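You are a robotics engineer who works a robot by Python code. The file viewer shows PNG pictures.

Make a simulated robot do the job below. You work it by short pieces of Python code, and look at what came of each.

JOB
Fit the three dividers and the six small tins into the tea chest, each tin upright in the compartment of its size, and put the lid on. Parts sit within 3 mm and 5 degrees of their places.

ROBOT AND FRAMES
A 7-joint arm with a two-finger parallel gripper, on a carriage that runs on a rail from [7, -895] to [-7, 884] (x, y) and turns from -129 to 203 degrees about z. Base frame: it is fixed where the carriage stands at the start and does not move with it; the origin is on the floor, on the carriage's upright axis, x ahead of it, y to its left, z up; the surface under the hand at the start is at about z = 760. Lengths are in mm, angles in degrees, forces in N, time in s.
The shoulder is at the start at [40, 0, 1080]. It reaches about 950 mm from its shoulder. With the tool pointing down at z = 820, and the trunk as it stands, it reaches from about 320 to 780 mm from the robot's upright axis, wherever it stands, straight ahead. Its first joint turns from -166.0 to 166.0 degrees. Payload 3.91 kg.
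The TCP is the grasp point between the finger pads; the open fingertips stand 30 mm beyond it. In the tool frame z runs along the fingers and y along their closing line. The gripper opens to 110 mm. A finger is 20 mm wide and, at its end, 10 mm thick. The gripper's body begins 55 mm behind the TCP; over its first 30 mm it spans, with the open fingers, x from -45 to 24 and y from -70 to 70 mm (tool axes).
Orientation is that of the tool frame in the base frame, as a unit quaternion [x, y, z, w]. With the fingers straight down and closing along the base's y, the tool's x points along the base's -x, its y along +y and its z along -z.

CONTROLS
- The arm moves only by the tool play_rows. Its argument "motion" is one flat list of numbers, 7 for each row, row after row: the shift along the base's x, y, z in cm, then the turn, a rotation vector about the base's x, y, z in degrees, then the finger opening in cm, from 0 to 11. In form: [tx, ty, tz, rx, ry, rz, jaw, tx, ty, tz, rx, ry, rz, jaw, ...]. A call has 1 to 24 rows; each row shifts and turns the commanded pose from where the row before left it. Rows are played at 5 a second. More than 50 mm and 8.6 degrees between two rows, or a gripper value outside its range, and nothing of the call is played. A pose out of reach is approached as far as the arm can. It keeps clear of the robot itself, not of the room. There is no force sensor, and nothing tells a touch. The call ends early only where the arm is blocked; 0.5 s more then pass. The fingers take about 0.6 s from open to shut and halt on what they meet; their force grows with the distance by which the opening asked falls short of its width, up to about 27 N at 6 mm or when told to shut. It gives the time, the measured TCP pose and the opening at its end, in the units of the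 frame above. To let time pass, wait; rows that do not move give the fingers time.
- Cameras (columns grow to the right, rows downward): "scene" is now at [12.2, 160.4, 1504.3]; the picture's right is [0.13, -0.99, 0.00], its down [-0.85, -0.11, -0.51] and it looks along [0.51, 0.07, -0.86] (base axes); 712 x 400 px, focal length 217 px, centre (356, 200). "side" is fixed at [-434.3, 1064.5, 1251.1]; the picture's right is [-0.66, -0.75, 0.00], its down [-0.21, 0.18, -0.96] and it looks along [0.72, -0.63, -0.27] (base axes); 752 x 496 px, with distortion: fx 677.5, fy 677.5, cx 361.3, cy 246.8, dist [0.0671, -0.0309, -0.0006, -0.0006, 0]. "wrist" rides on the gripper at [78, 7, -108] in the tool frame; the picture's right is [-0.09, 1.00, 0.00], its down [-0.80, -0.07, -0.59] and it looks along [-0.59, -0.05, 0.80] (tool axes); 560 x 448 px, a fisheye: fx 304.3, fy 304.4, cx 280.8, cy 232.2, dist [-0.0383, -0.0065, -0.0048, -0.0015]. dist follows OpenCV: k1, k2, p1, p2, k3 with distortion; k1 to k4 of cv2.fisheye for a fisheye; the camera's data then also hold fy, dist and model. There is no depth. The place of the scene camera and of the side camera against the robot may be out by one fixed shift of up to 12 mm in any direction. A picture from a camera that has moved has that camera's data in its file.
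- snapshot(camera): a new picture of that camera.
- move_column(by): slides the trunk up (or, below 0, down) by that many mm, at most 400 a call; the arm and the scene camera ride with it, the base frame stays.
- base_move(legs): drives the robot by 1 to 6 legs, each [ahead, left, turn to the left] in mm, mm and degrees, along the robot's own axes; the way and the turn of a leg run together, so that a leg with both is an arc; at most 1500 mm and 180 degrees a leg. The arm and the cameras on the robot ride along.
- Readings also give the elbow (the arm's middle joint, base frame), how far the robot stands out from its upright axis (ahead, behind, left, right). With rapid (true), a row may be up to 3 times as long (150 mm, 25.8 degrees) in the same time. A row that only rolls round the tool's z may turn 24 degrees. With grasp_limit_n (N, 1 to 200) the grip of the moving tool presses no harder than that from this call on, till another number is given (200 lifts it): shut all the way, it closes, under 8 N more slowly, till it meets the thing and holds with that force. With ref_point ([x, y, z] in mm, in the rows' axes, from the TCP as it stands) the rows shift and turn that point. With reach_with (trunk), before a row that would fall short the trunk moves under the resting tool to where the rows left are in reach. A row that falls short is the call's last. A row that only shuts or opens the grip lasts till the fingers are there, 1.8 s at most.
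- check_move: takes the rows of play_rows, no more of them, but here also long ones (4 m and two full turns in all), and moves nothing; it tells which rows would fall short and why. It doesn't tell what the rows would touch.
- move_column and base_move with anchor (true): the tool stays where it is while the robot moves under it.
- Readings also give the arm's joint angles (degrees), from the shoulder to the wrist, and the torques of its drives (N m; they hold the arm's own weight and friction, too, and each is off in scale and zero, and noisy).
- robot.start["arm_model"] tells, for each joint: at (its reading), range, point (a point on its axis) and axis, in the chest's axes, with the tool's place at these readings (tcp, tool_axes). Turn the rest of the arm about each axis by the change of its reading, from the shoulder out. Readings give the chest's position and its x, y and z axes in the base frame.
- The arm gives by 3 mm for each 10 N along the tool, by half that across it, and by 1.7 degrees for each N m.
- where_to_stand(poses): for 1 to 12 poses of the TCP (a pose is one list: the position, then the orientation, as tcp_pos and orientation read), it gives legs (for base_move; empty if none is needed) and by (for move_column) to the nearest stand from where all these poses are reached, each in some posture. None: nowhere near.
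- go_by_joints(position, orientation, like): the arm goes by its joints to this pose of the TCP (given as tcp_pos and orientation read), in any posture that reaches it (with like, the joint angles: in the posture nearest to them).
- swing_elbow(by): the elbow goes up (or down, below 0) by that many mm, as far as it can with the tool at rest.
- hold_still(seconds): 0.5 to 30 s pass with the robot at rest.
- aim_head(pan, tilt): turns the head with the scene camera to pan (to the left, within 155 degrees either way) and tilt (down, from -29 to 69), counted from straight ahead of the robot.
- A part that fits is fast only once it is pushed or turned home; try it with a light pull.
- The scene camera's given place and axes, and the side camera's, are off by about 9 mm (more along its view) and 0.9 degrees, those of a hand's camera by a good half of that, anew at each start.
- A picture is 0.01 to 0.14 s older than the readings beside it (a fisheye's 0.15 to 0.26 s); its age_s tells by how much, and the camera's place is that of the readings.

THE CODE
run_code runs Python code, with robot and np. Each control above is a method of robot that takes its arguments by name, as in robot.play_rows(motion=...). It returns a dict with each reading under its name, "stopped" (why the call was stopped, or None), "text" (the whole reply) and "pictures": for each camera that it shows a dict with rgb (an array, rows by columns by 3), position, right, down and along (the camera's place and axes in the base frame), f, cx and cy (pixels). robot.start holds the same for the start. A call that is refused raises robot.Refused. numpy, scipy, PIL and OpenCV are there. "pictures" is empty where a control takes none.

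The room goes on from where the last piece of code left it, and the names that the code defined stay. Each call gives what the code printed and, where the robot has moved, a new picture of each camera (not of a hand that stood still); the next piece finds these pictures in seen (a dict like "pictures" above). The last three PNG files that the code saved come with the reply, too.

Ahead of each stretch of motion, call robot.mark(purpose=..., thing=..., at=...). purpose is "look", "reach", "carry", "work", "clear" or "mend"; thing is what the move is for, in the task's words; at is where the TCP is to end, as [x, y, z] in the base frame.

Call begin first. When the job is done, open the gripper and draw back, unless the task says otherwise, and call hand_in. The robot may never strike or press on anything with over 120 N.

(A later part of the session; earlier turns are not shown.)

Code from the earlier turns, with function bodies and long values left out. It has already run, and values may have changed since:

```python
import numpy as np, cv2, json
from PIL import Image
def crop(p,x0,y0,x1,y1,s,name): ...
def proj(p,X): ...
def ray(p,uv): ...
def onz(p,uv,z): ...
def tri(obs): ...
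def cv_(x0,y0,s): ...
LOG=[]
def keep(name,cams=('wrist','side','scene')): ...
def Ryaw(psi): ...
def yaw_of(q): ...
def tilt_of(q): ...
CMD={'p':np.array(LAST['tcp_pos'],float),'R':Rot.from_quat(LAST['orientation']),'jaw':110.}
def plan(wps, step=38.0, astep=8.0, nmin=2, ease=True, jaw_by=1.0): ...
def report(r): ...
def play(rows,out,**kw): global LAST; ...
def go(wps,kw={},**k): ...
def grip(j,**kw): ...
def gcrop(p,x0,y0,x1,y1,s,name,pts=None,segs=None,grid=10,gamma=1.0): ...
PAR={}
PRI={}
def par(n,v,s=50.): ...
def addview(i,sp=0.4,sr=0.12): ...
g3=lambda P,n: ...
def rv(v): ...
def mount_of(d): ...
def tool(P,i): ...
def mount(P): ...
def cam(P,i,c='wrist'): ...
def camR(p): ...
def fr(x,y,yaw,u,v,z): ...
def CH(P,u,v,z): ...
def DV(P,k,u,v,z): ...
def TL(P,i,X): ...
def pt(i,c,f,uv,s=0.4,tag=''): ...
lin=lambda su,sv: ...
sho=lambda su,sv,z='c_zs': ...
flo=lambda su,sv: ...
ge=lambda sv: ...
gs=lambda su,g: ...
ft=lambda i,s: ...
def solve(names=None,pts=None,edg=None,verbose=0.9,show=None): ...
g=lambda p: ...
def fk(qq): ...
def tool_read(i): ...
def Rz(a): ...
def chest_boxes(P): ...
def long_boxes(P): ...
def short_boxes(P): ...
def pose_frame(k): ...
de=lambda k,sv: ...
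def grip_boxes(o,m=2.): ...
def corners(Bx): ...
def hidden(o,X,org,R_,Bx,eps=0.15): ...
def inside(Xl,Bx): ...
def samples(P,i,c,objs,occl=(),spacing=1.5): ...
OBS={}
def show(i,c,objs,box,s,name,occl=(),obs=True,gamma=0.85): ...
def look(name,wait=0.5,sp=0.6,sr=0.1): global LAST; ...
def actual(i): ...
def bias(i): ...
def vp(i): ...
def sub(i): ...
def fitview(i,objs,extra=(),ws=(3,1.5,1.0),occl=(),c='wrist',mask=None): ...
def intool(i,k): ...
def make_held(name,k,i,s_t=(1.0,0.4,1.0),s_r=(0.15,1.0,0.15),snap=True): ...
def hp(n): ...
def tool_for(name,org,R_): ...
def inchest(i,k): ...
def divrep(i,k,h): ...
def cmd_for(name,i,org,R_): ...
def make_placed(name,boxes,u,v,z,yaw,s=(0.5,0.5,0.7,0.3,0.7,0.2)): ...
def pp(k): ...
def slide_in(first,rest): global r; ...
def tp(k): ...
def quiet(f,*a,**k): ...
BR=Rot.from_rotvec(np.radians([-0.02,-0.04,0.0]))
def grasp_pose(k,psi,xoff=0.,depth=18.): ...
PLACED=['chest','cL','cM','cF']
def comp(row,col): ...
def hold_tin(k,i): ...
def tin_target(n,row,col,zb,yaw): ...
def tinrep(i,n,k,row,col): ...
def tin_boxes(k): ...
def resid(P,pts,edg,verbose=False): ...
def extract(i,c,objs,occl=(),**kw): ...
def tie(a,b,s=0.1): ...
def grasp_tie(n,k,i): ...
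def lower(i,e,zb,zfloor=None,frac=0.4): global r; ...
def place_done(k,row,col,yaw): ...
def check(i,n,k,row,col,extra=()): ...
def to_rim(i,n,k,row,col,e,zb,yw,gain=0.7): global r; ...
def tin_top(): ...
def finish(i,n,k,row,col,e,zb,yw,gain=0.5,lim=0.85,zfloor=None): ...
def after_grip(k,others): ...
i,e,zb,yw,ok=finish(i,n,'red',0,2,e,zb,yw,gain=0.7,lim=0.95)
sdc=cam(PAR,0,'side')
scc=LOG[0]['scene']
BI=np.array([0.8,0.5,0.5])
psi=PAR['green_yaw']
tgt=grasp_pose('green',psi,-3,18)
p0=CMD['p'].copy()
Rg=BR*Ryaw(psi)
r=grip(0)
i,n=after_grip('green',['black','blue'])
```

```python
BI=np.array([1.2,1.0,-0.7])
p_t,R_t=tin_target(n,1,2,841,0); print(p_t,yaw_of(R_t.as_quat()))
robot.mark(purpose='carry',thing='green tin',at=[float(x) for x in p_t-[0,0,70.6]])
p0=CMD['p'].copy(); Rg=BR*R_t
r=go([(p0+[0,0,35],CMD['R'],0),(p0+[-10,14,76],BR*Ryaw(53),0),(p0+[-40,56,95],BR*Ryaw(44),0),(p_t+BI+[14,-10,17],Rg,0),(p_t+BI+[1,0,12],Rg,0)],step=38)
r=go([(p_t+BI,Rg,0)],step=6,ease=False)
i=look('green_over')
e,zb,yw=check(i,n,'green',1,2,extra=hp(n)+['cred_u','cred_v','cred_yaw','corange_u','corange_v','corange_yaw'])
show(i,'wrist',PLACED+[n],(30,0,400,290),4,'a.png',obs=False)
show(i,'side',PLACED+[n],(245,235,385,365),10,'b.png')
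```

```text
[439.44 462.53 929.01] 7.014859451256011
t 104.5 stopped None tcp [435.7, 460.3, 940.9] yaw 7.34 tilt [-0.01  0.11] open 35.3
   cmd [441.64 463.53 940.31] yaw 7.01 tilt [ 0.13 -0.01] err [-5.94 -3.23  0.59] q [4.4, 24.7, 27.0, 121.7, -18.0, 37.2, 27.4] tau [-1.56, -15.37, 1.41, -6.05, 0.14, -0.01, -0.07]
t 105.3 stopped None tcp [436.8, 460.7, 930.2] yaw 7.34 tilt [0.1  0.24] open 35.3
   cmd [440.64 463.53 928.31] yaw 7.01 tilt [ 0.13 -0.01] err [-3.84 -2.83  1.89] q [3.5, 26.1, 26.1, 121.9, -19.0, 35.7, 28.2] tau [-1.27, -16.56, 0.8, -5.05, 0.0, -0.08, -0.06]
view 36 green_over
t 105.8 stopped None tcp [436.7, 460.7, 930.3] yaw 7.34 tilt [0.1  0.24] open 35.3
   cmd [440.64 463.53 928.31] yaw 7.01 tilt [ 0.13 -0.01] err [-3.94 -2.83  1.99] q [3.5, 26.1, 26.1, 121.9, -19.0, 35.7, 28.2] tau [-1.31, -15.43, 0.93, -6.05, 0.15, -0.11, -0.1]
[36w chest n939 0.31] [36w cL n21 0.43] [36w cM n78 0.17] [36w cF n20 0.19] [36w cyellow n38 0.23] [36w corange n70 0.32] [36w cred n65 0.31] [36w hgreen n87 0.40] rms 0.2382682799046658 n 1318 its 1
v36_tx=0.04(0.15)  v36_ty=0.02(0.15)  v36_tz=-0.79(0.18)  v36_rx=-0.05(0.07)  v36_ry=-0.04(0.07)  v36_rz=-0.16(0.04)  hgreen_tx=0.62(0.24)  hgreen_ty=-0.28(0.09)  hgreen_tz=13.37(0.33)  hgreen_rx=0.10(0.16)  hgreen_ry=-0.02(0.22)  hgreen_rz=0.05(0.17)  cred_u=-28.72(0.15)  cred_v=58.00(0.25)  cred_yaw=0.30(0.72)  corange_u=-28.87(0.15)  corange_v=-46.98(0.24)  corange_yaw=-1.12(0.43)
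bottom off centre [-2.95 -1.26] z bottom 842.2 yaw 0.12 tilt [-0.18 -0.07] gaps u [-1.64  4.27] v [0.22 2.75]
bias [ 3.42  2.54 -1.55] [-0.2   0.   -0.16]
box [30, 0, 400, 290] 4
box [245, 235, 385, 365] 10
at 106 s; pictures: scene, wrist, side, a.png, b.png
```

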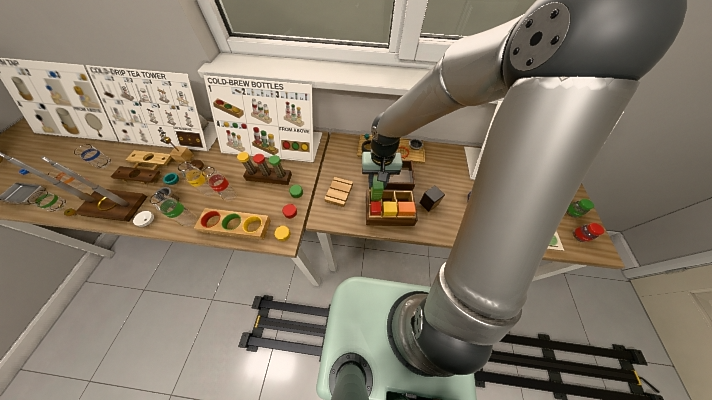

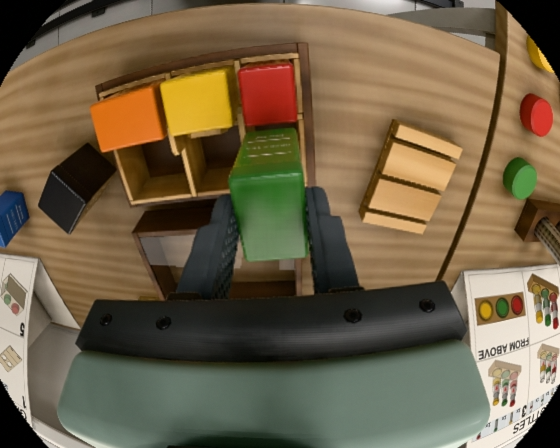

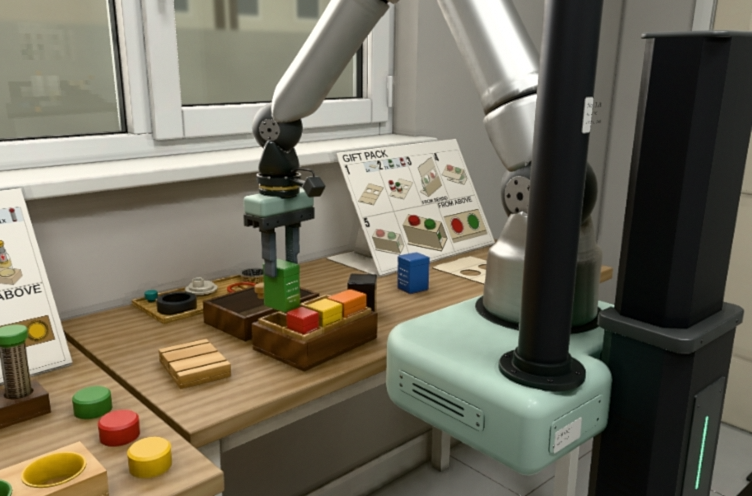

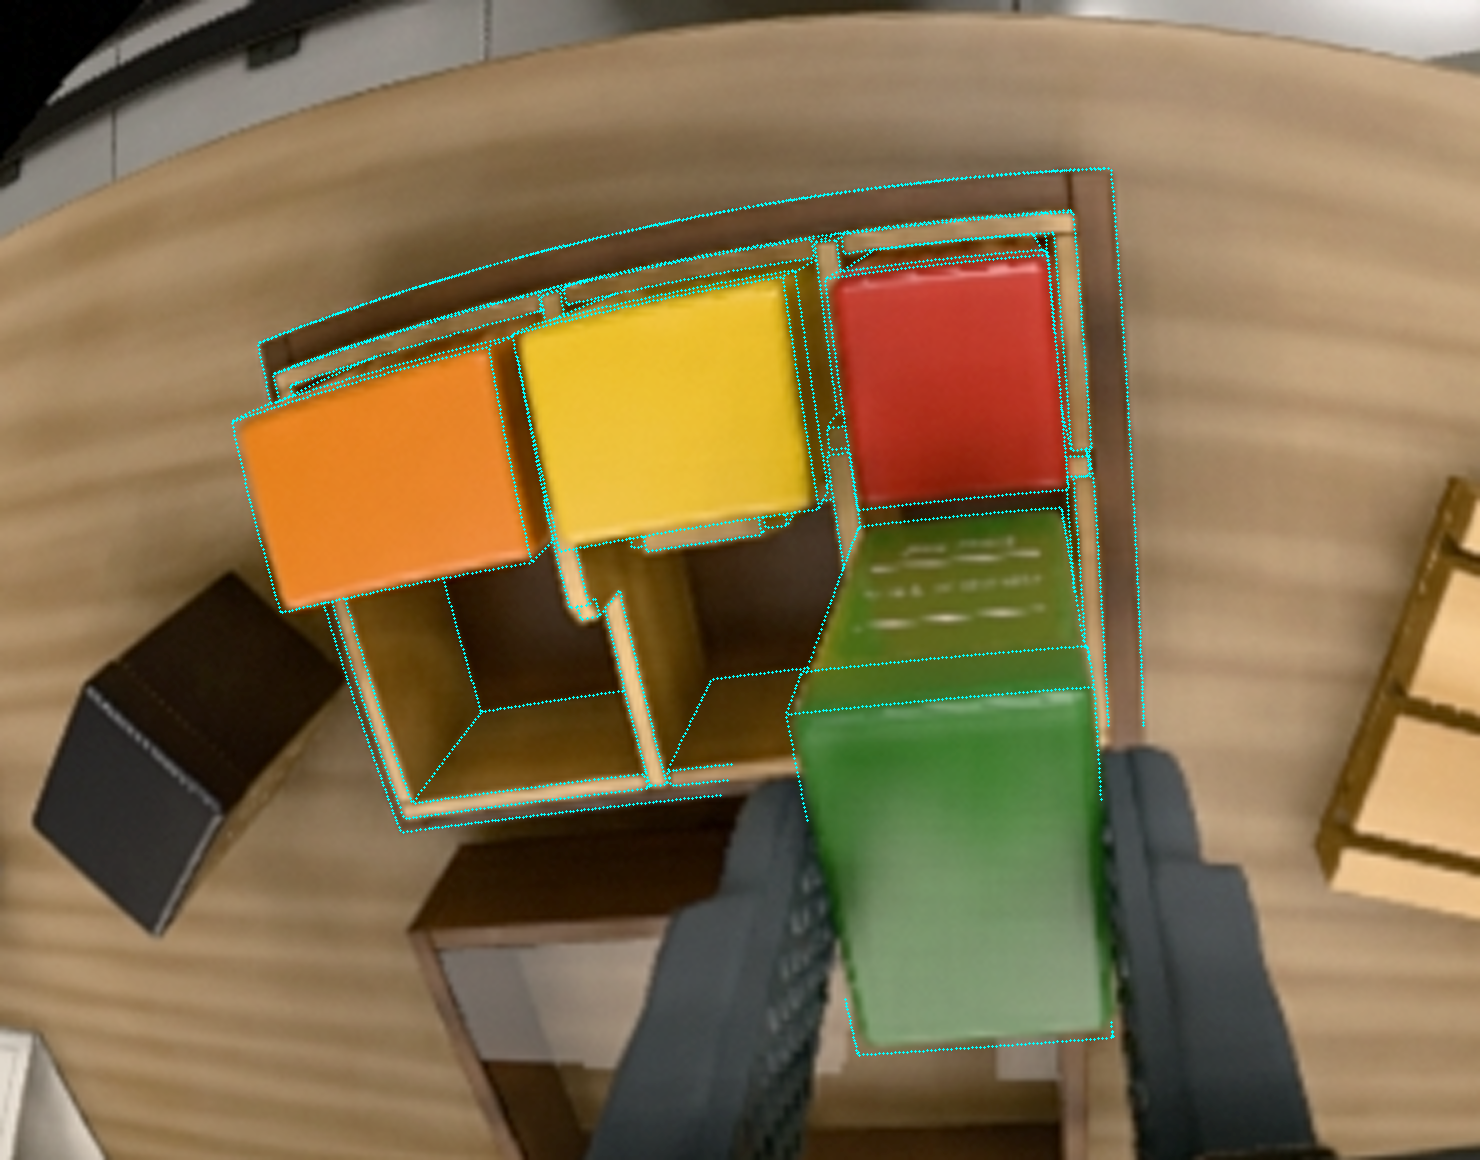

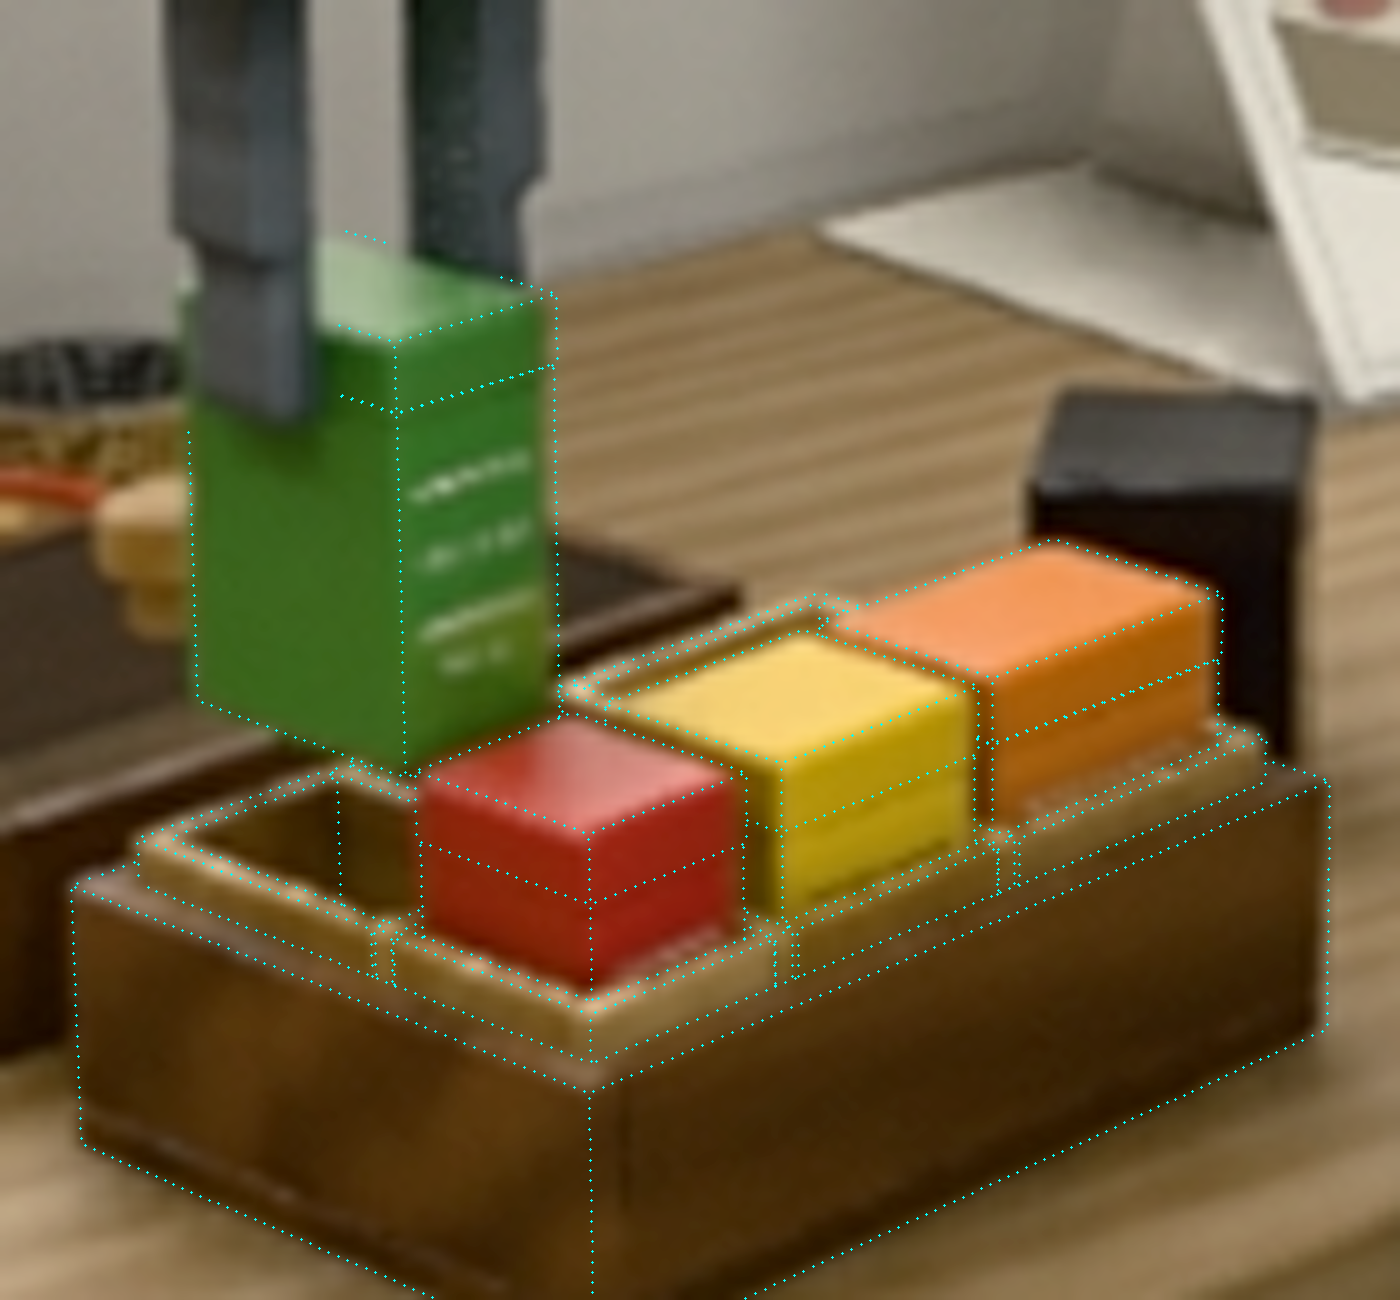

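```python
i,e,zb,yw,ok=finish(i,n,'green',1,2,e,zb,yw,gain=0.75,lim=0.9)
```

```text
t 107.1 stopped None tcp [440.1, 463.1, 922.0] yaw 7.00 tilt [0.1  0.24] open 35.3
   cmd [442.72 464.74 918.62] yaw 6.92 tilt [ 0.13 -0.01] err [-2.62 -1.64  3.38] q [2.6, 27.4, 25.2, 121.5, -19.7, 34.8, 29.4] tau [-1.68, -15.89, 0.47, -5.57, 0.07, -0.23, -0.08]
t 108.3 stopped None tcp [441.1, 463.3, 909.4] yaw 7.00 tilt [0.1  0.24] open 35.3
   cmd [442.72 464.74 907.09] yaw 6.92 tilt [ 0.13 -0.01] err [-1.62 -1.44  2.31] q [1.7, 28.9, 24.1, 121.6, -20.8, 33.3, 30.2] tau [-1.56, -16.4, 0.91, -5.65, 0.03, -0.04, -0.04]
view 37 green_rim
t 108.8 stopped None tcp [441.0, 463.3, 909.5] yaw 7.00 tilt [0.1  0.24] open 35.3
   cmd [442.72 464.74 907.09] yaw 6.92 tilt [ 0.13 -0.01] err [-1.72 -1.44  2.41] q [1.7, 28.9, 24.1, 121.6, -20.8, 33.3, 30.2] tau [-1.28, -16.47, 0.55, -5.57, 0.04, -0.15, -0.07]
[37w chest n855 0.26] [37w cL n24 0.45] [37w cM n85 0.27] [37w cF n30 0.30] [37w cyellow n57 0.41] [37w corange n76 0.35] [37w cred n24 0.63] [37w hgreen n59 0.62] rms 0.2798967157294835 n 1210 its 1
v37_tx=-0.45(0.13)  v37_ty=-0.78(0.11)  v37_tz=-0.43(0.16)  v37_rx=-0.10(0.07)  v37_ry=-0.07(0.07)  v37_rz=-0.21(0.04)
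bottom off centre [ 0.85 -0.33] z bottom 821.3 yaw -0.34 tilt [-0.24 -0.01] gaps u [2.1  0.39] v [1.05 1.71]
bias [ 1.94  2.29 -1.87] [-0.15  0.07  0.2 ]
t 109.9 stopped None tcp [440.0, 463.8, 900.2] yaw 7.00 tilt [0.1  0.24] open 35.3
   cmd [442.37 464.83 899.27] yaw 6.92 tilt [ 0.13 -0.01] err [-2.37 -1.03  0.93] q [0.9, 29.9, 23.4, 121.8, -21.5, 32.1, 31.0] tau [-1.66, -16.59, 1.09, -5.74, 0.0, -0.3, -0.12]
t 111.2 stopped None tcp [441.5, 464.6, 859.1] yaw 6.77 tilt [-0.12  0.11] open 35.3
   cmd [442.37 464.83 856.91] yaw 6.92 tilt [ 0.13 -0.01] err [-0.87 -0.23  2.19] q [-1.8, 35.4, 20.2, 121.7, -25.8, 27.1, 34.8] tau [-1.54, -16.42, 0.62, -6.07, -0.22, -0.67, -0.07]
view 38 green_down
t 111.7 stopped None tcp [441.5, 464.6, 859.1] yaw 6.77 tilt [-0.12  0.11] open 35.3
   cmd [442.37 464.83 856.91] yaw 6.92 tilt [ 0.13 -0.01] err [-0.87 -0.23  2.19] q [-1.8, 35.4, 20.2, 121.7, -25.8, 27.1, 34.8] tau [-1.15, -16.71, 0.42, -5.32, -0.13, -0.79, -0.13]
[38w chest n697 0.33] [38w cL n27 0.29] [38w cM n96 0.18] [38w cF n37 0.39] [38w cyellow n4 0.24] [38w corange n33 0.57] [38w cred n66 0.51] [38w hgreen n37 0.55] rms 0.32529131015126156 n 997 its 1
v38_tx=-0.75(0.07)  v38_ty=-1.09(0.06)  v38_tz=-0.65(0.13)  v38_rx=-0.13(0.06)  v38_ry=-0.18(0.06)  v38_rz=-0.17(0.03)
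bottom off centre [0.19 0.43] z bottom 771.0 yaw -0.44 tilt [-0.11  0.14] gaps u [1.41 1.02] v [1.77 0.91]
bias [ 2.16  1.45 -1.73] [ 0.01 -0.04  0.3 ]
box [80, 0, 480, 300] 3
box [255, 250, 385, 360] 10
lowered True
at 112 s; pictures: scene, wrist, side, a.png, b.png
```

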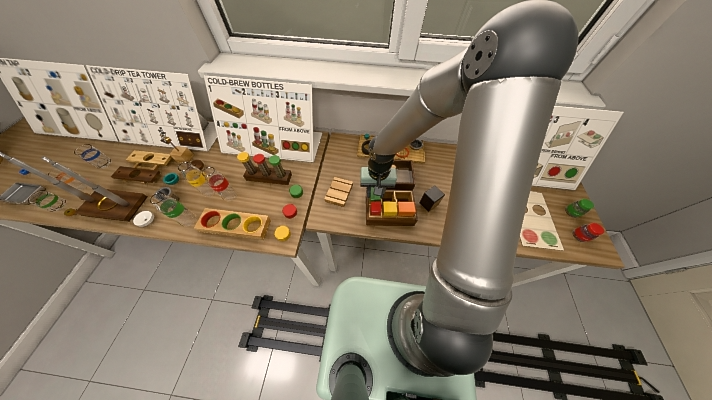

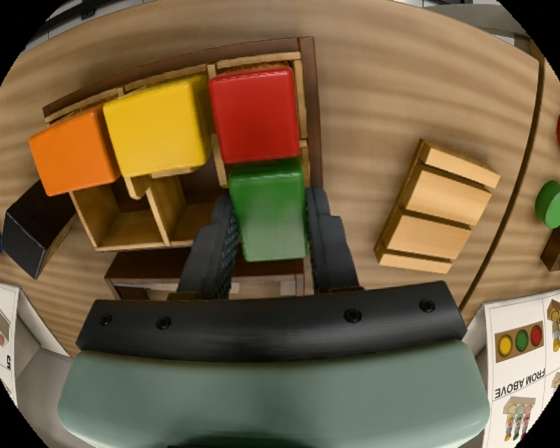

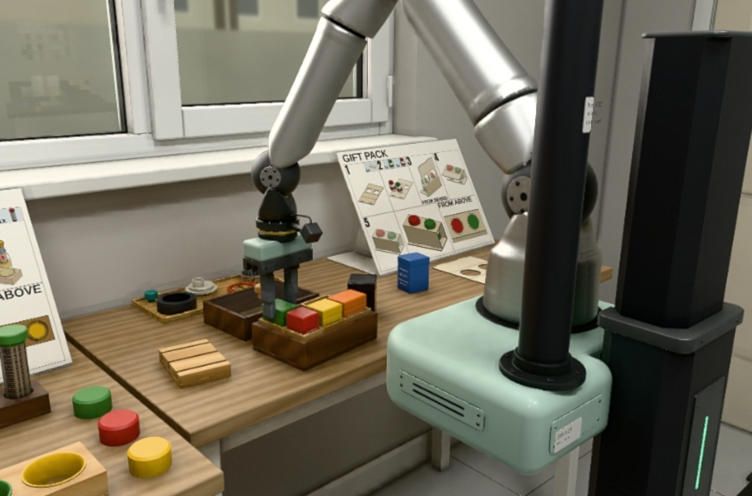

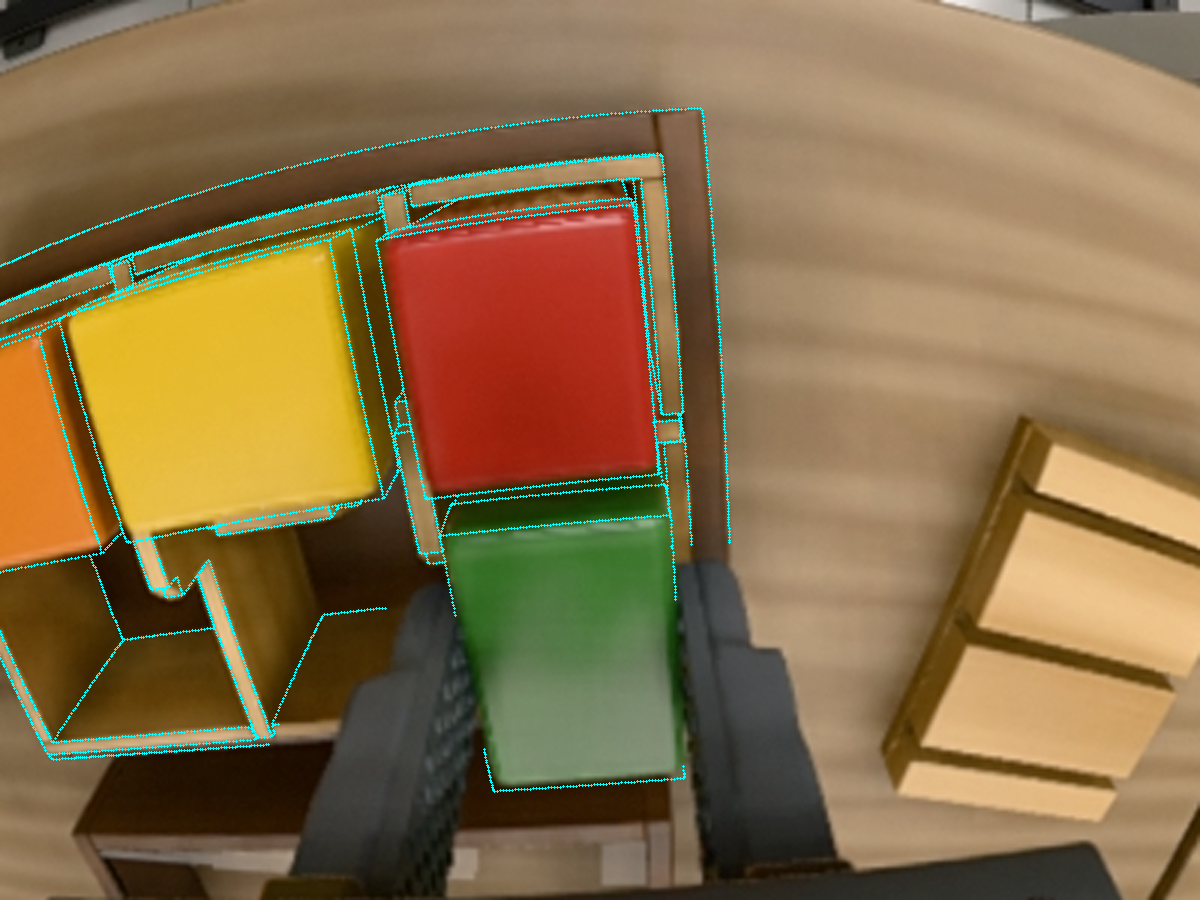

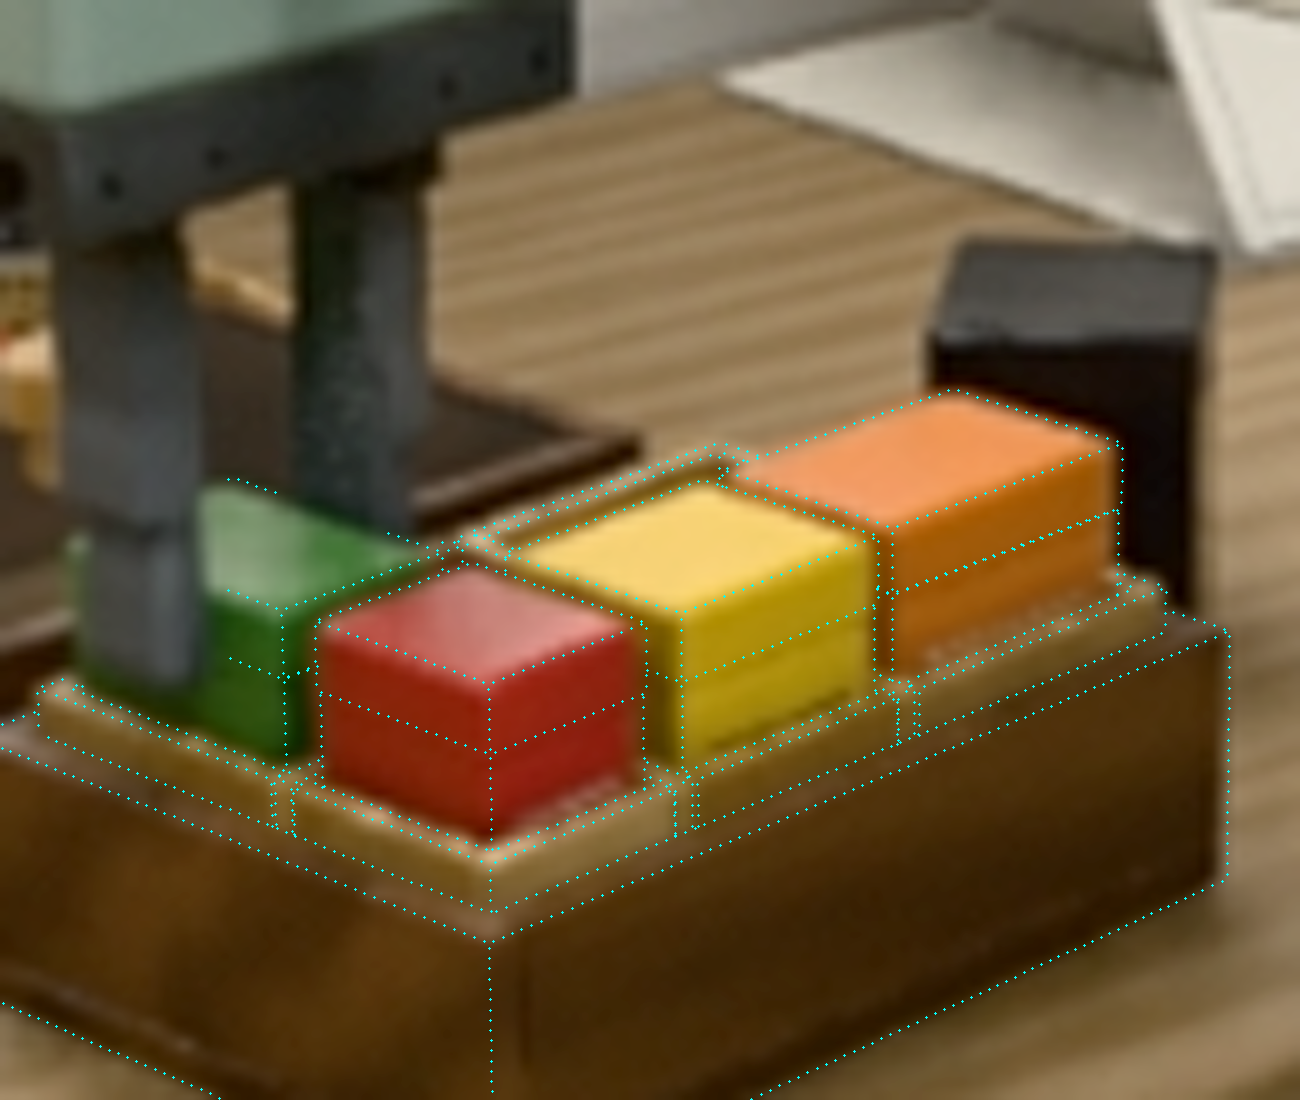

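```python
robot.mark(purpose='clear',thing='green tin',at=[float(x) for x in CMD['p']+[0,0,35]])
r=grip(46)
place_done('green',1,2,0)
BI=np.array([1.7,1.6,-0.3])
psi=PAR['black_yaw']; tgt=grasp_pose('black',psi,-2,18); print(tgt,psi)
robot.mark(purpose='reach',thing='black tin',at=[float(x) for x in tgt])
p0=CMD['p'].copy(); Rg=BR*Ryaw(psi)
r=go([(p0+[0,0,27],CMD['R'],46),(p0+[3,-16,38],BR*Ryaw(10),50),(tgt+BI+[-3,16,42],Rg,76),(tgt+BI+[0,0,27],Rg,76),(tgt+BI,Rg,71)],step=36)
assert np.abs(np.array(r['tcp_pos'])-CMD['p']).max()<5
r=grip(0)
i,n=after_grip('black',['blue','chest'])
```

```text
t 112.3 stopped None tcp [441.2, 464.6, 858.4] yaw 6.77 tilt [-0.12  0.11] open 46.1
   cmd [442.37 464.83 856.91] yaw 6.92 tilt [ 0.13 -0.01] err [-1.17 -0.23  1.49] q [-2.0, 35.5, 20.1, 121.7, -25.9, 27.0, 34.9] tau [-1.47, -17.03, 1.03, -4.93, 0.13, -0.15, -0.12]
[478.53 249.9  846.55] 43.96360653721412
t 114.7 stopped None tcp [475.7, 251.3, 847.9] yaw 43.69 tilt [-0.04  0.11] open 71.3
   cmd [480.23 251.5  846.25] yaw 43.96 tilt [ 0.04 -0.02] err [-4.53 -0.2   1.65] q [32.3, 40.3, 27.5, 117.8, -36.1, 30.2, -22.5] tau [-2.01, -18.71, 1.15, -4.05, 0.02, -0.11, -0.09]
t 115.7 stopped None tcp [475.7, 251.2, 847.9] yaw 43.69 tilt [-0.04  0.11] open 57.2
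   cmd [480.23 251.5  846.25] yaw 43.96 tilt [ 0.04 -0.02] err [-4.53 -0.3   1.65] q [32.4, 40.3, 27.6, 117.8, -36.1, 30.3, -22.5] tau [-0.86, -18.66, 1.26, -4.05, 0.04, -0.03, -0.08]
view 39 grip_black
t 115.7 stopped None tcp [475.7, 251.2, 847.9] yaw 43.69 tilt [-0.04  0.11] open 57.2
   cmd [480.23 251.5  846.25] yaw 43.96 tilt [ 0.04 -0.02] err [-4.53 -0.3   1.65] q [32.4, 40.3, 27.6, 117.8, -36.1, 30.3, -22.5] tau [-0.86, -18.66, 1.26, -4.05, 0.04, -0.03, -0.08]
[39w gblack n130 0.43] [39w blue n107 0.52] [39w chest n443 0.38] rms 0.3353640792571254 n 680 its 1
v39_tx=0.60(0.11)  v39_ty=0.01(0.16)  v39_tz=-0.78(0.14)  v39_rx=-0.03(0.07)  v39_ry=0.01(0.08)  v39_rz=0.00(0.03)  gblack_x=475.70(0.16)  gblack_y=249.89(0.16)  gblack_yaw=43.70(0.23)
in tool [ 1.57 -0.33 13.22]
[[-57.3   -0.06  -0.1 ]
 [ -0.06  57.3    0.11]
 [  0.1    0.11 -57.3 ]]
box [60, 40, 500, 300] 3
at 116 s; pictures: scene, wrist, side, a.png
```

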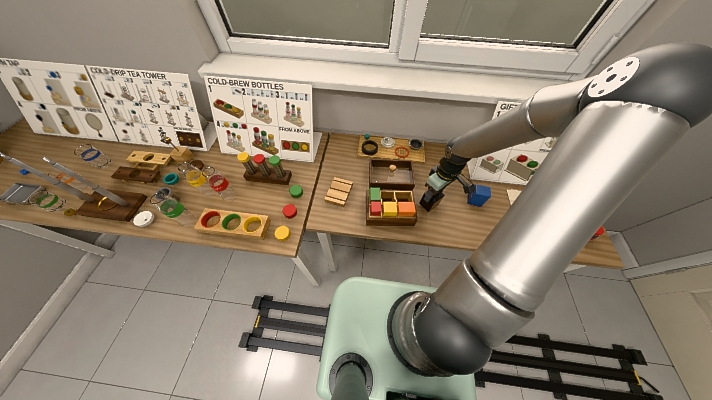

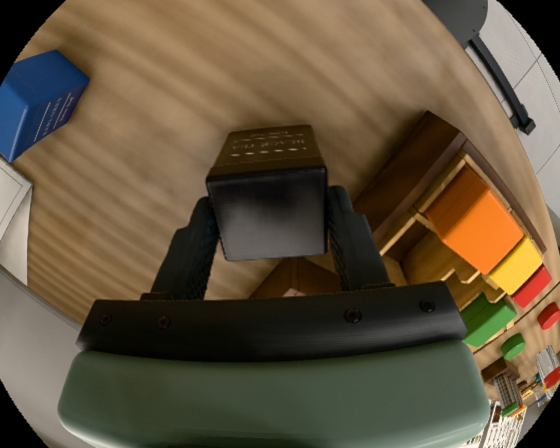

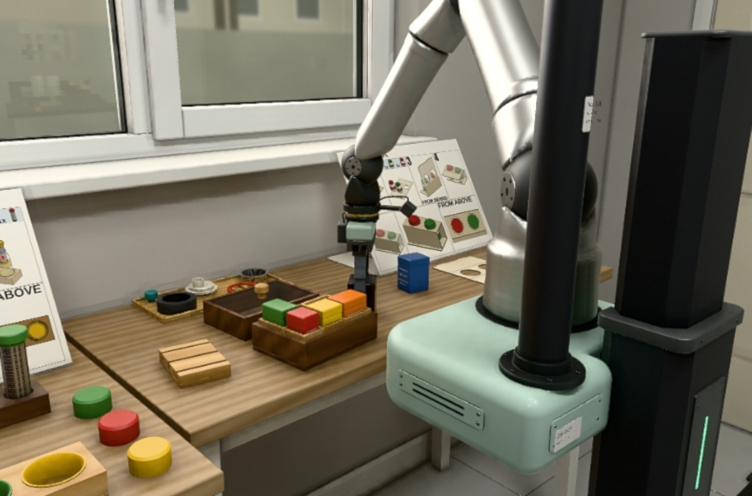

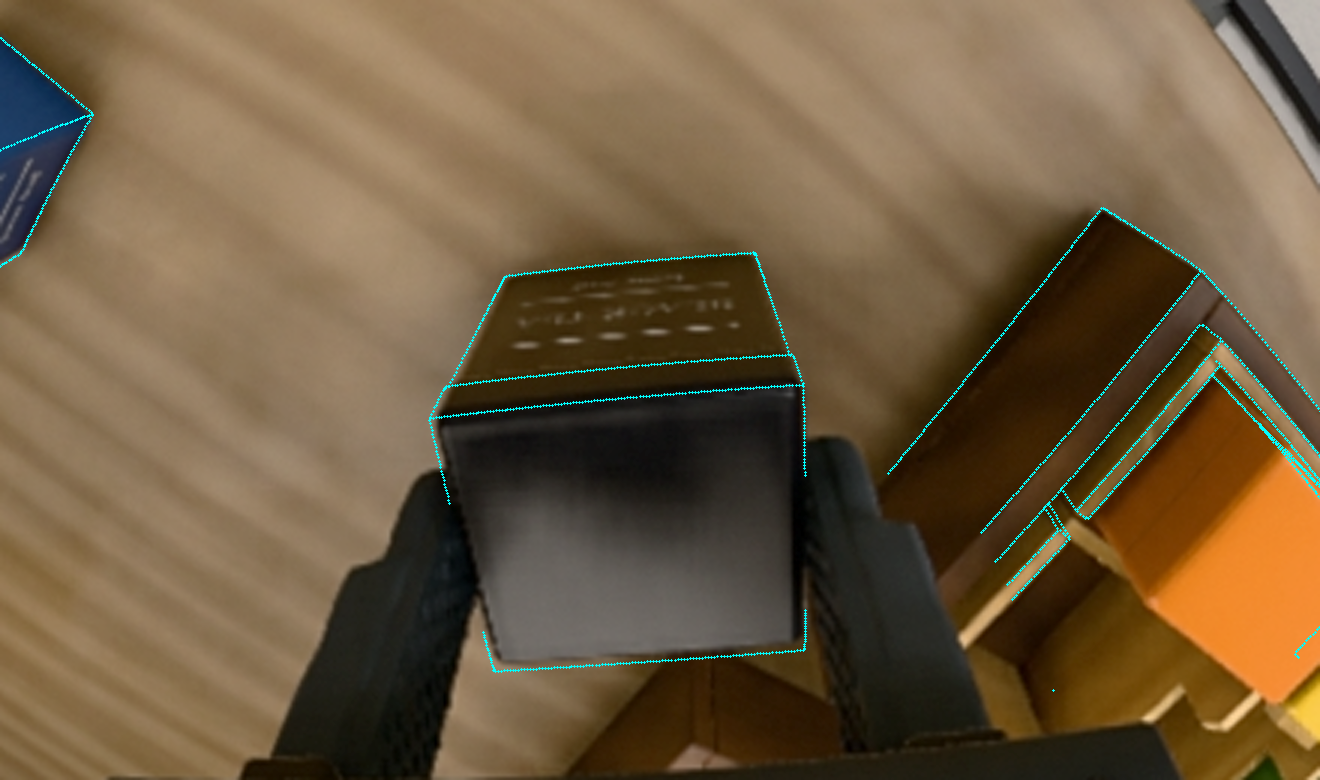

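```python
BI=np.array([2.4,1.7,-1.2])
p_t,R_t=tin_target(n,1,0,841,0); print(p_t,yaw_of(R_t.as_quat()))
robot.mark(purpose='carry',thing='black tin',at=[float(x) for x in p_t-[0,0,70.6]])
p0=CMD['p'].copy(); Rg=BR*R_t
r=go([(p0+[0,0,40],CMD['R'],0),(p0+[0,8,76],BR*Ryaw(36),0),(p0+[-4,40,96],BR*Ryaw(20),0),(p_t+BI+[5,-14,17],Rg,0),(p_t+BI+[1,0,12],Rg,0)],step=32)
r=go([(p_t+BI,Rg,0)],step=6,ease=False)
i=look('black_over')
e,zb,yw=check(i,n,'black',1,0,extra=hp(n)+['cgreen_u','cgreen_v','cgreen_yaw'])
show(i,'wrist',PLACED+[n],(160,0,500,290),4,'a.png',obs=False)
show(i,'side',PLACED+[n],(245,220,385,365),9,'b.png')
```

```text
[454.14 357.5  928.52] 7.014859451256012
t 117.9 stopped None tcp [452.9, 359.7, 941.1] yaw 7.00 tilt [0.1  0.24] open 57.2
   cmd [457.54 359.2  939.32] yaw 7.01 tilt [ 0.14 -0.01] err [-4.64  0.5   1.78] q [20.2, 24.8, 28.9, 122.3, -19.3, 37.1, 14.8] tau [-1.79, -15.65, 0.52, -6.61, 0.05, -0.23, -0.03]
t 118.8 stopped None tcp [456.0, 356.9, 929.4] yaw 7.00 tilt [0.1  0.24] open 57.2
   cmd [456.54 359.2  927.32] yaw 7.01 tilt [ 0.14 -0.01] err [-0.54 -2.3   2.08] q [19.3, 26.3, 27.9, 122.4, -20.5, 35.6, 15.6] tau [-0.82, -16.35, 1.05, -5.58, 0.05, -0.15, -0.06]
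view 40 black_over
t 119.3 stopped None tcp [455.8, 356.9, 929.7] yaw 7.11 tilt [0.1  0.24] open 57.2
   cmd [456.54 359.2  927.32] yaw 7.01 tilt [ 0.14 -0.01] err [-0.74 -2.3   2.38] q [19.4, 26.3, 27.9, 122.4, -20.5, 35.7, 15.6] tau [-1.47, -16.68, 0.83, -6.04, 0.08, -0.07, -0.11]
[40w chest n632 0.26] [40w cL n22 0.57] [40w cM n43 0.45] [40w cF n73 0.27] [40w cyellow n43 0.32] [40w corange n108 0.41] [40w cred n57 0.42] [40w cgreen n63 0.19] [40w hblack n91 0.79] rms 0.31875257678588975 n 1132 its 2
v40_tx=-0.74(0.15)  v40_ty=0.90(0.16)  v40_tz=-0.77(0.17)  v40_rx=-0.04(0.08)  v40_ry=-0.06(0.07)  v40_rz=-0.13(0.04)  hblack_tx=1.22(0.18)  hblack_ty=-0.30(0.09)  hblack_tz=10.88(0.22)  hblack_rx=-0.20(0.14)  hblack_ry=0.57(0.23)  hblack_rz=0.16(0.16)  cgreen_u=24.45(0.25)  cgreen_v=59.65(0.23)  cgreen_yaw=0.11(0.73)
bottom off centre [0.94 0.71] z bottom 844.0 yaw -0.22 tilt [ 0.34 -0.35] gaps u [2.12 0.24] v [2.09 0.67]
bias [ 1.45  1.2  -1.87] [-0.18  0.07  0.06]
box [160, 0, 500, 290] 4
box [245, 220, 385, 365] 9
at 119 s; pictures: scene, wrist, side, a.png, b.png
```

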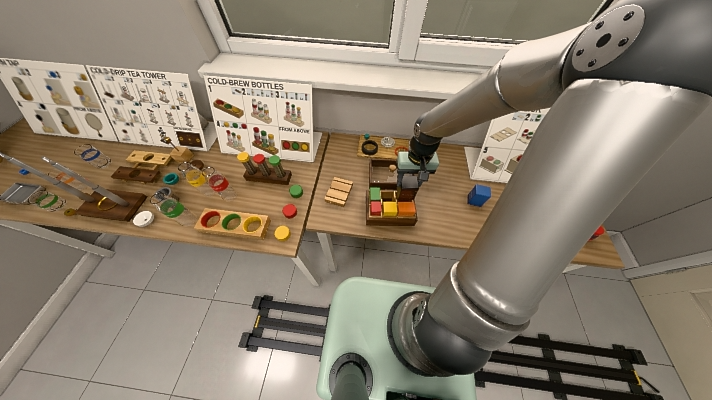

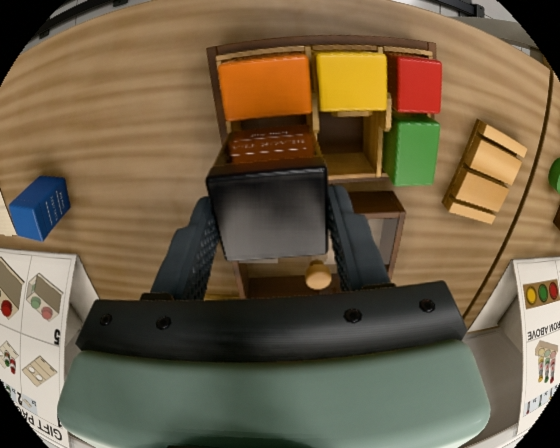

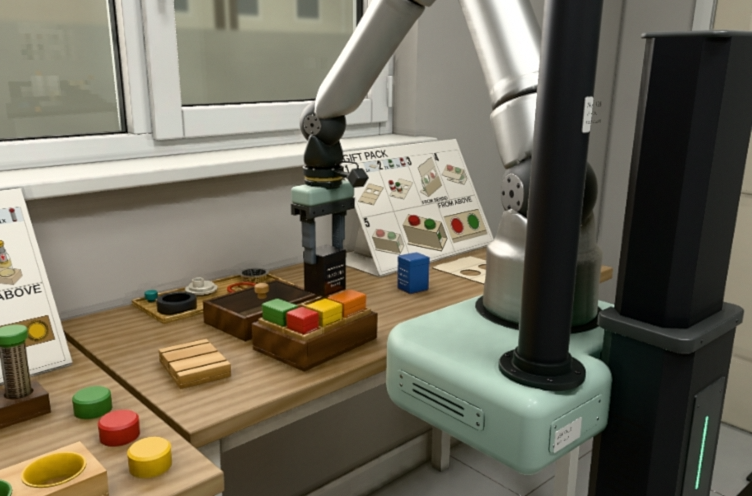

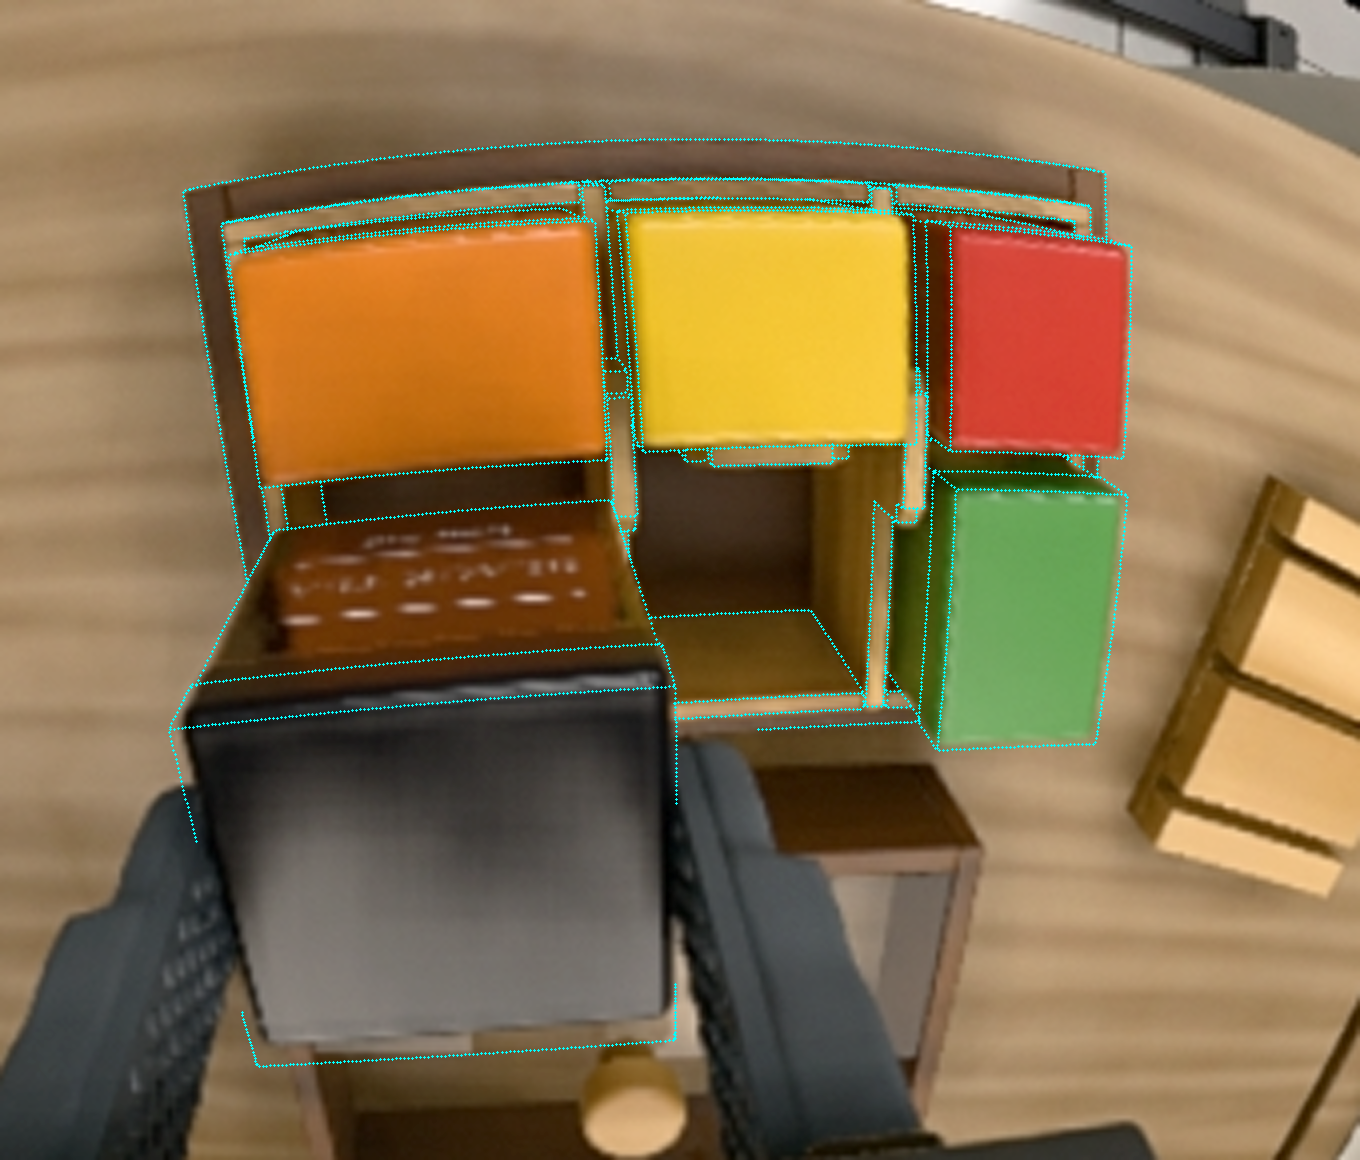

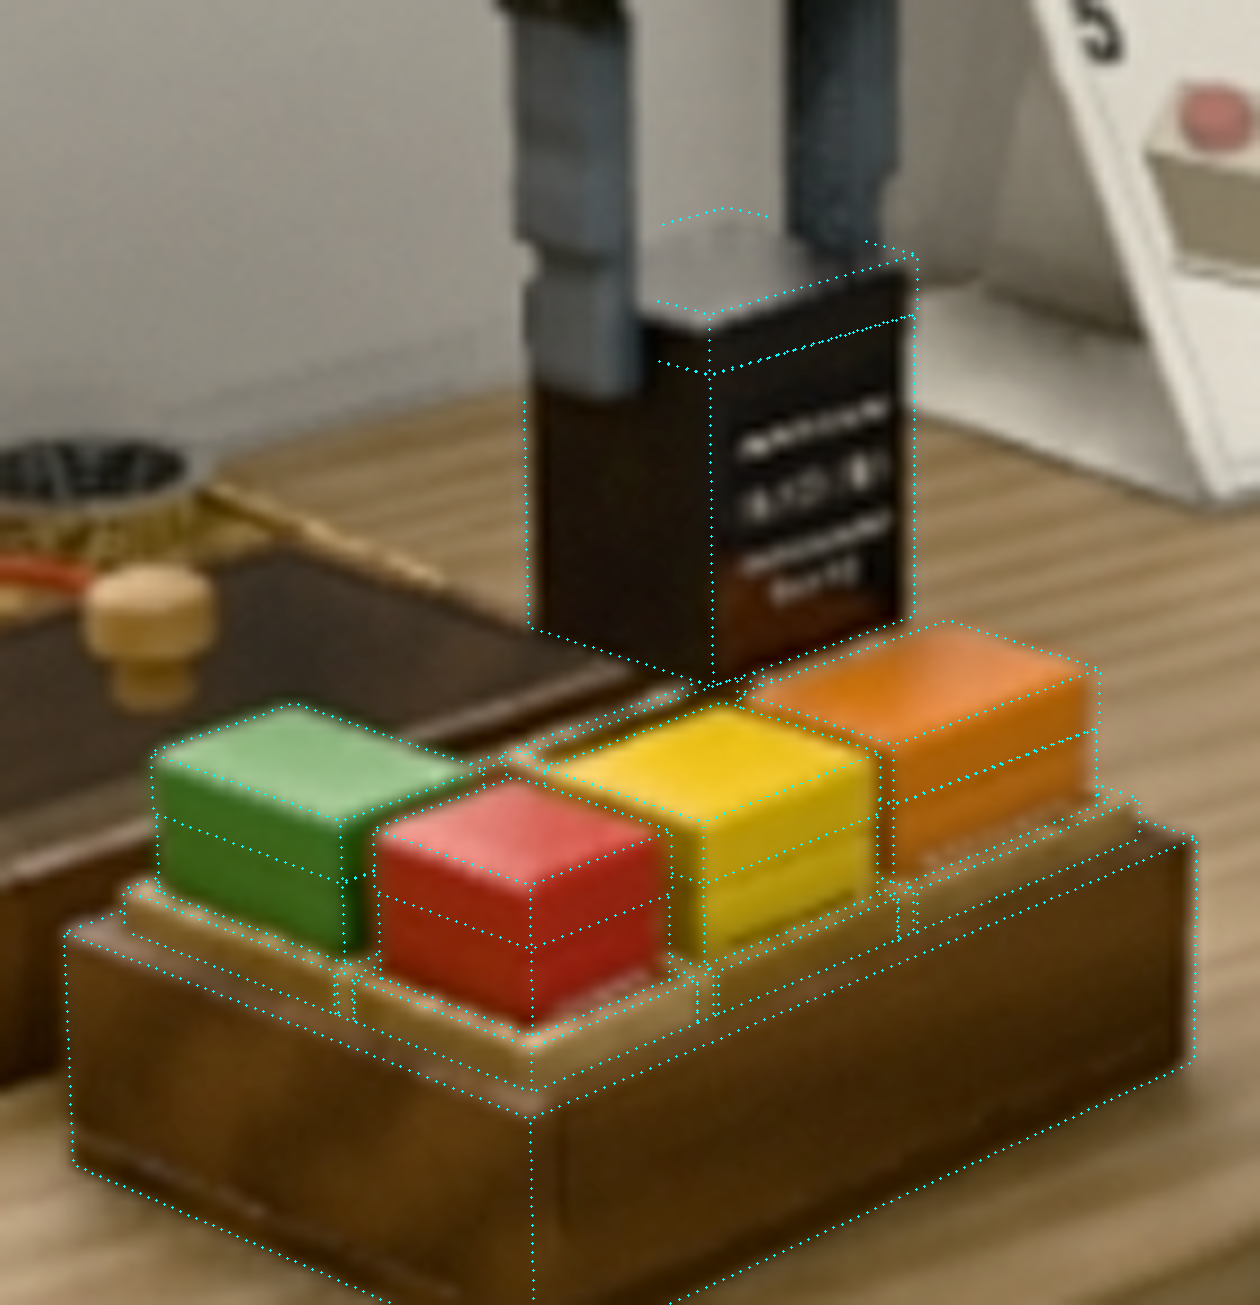

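```python
for nme in hp(n): PAR[nme]=PRI[nme][0]
PAR[n+'_ty']=-0.3
def check(i,n,k,row,col,extra=(),fit_held=False):
    if fit_held: fitview(i,PLACED+[n],ws=(3,2,1.2),extra=extra)
    else:
        OBS.pop((i,'wrist',n),None); fitview(i,PLACED,occl=[n],ws=(3,2,1.2),extra=extra)
    return tinrep(i,n,k,row,col)
e,zb,yw=check(i,n,'black',1,0)
a=gcrop(LOG[39]['wrist'],195,115,345,270,5,None,gamma=0.6); b=gcrop(LOG[40]['wrist'],195,115,345,270,5,None,gamma=0.6)
Image.fromarray(np.hstack([a,b])).save('c.png')
show(i,'wrist',PLACED+[n],(190,100,350,275),7,'a.png',obs=False,gamma=0.6)
```

```text
[40w chest n640 0.26] [40w cL n22 0.56] [40w cM n47 0.42] [40w cF n72 0.27] [40w cyellow n36 0.31] [40w corange n107 0.41] [40w cred n57 0.42] [40w cgreen n62 0.21] rms 0.26865460427692606 n 1043 its 1
v40_tx=-0.74(0.15)  v40_ty=0.91(0.15)  v40_tz=-0.80(0.16)  v40_rx=-0.04(0.07)  v40_ry=-0.06(0.07)  v40_rz=-0.13(0.04)
bottom off centre [1.2  0.46] z bottom 841.6 yaw -0.06 tilt [-0.13 -0.14] gaps u [2.46 0.06] v [1.92 0.99]
bias [ 1.45  1.19 -1.84] [-0.18  0.07  0.06]
box [190, 100, 350, 275] 7
at 119 s; pictures: c.png, a.png
```

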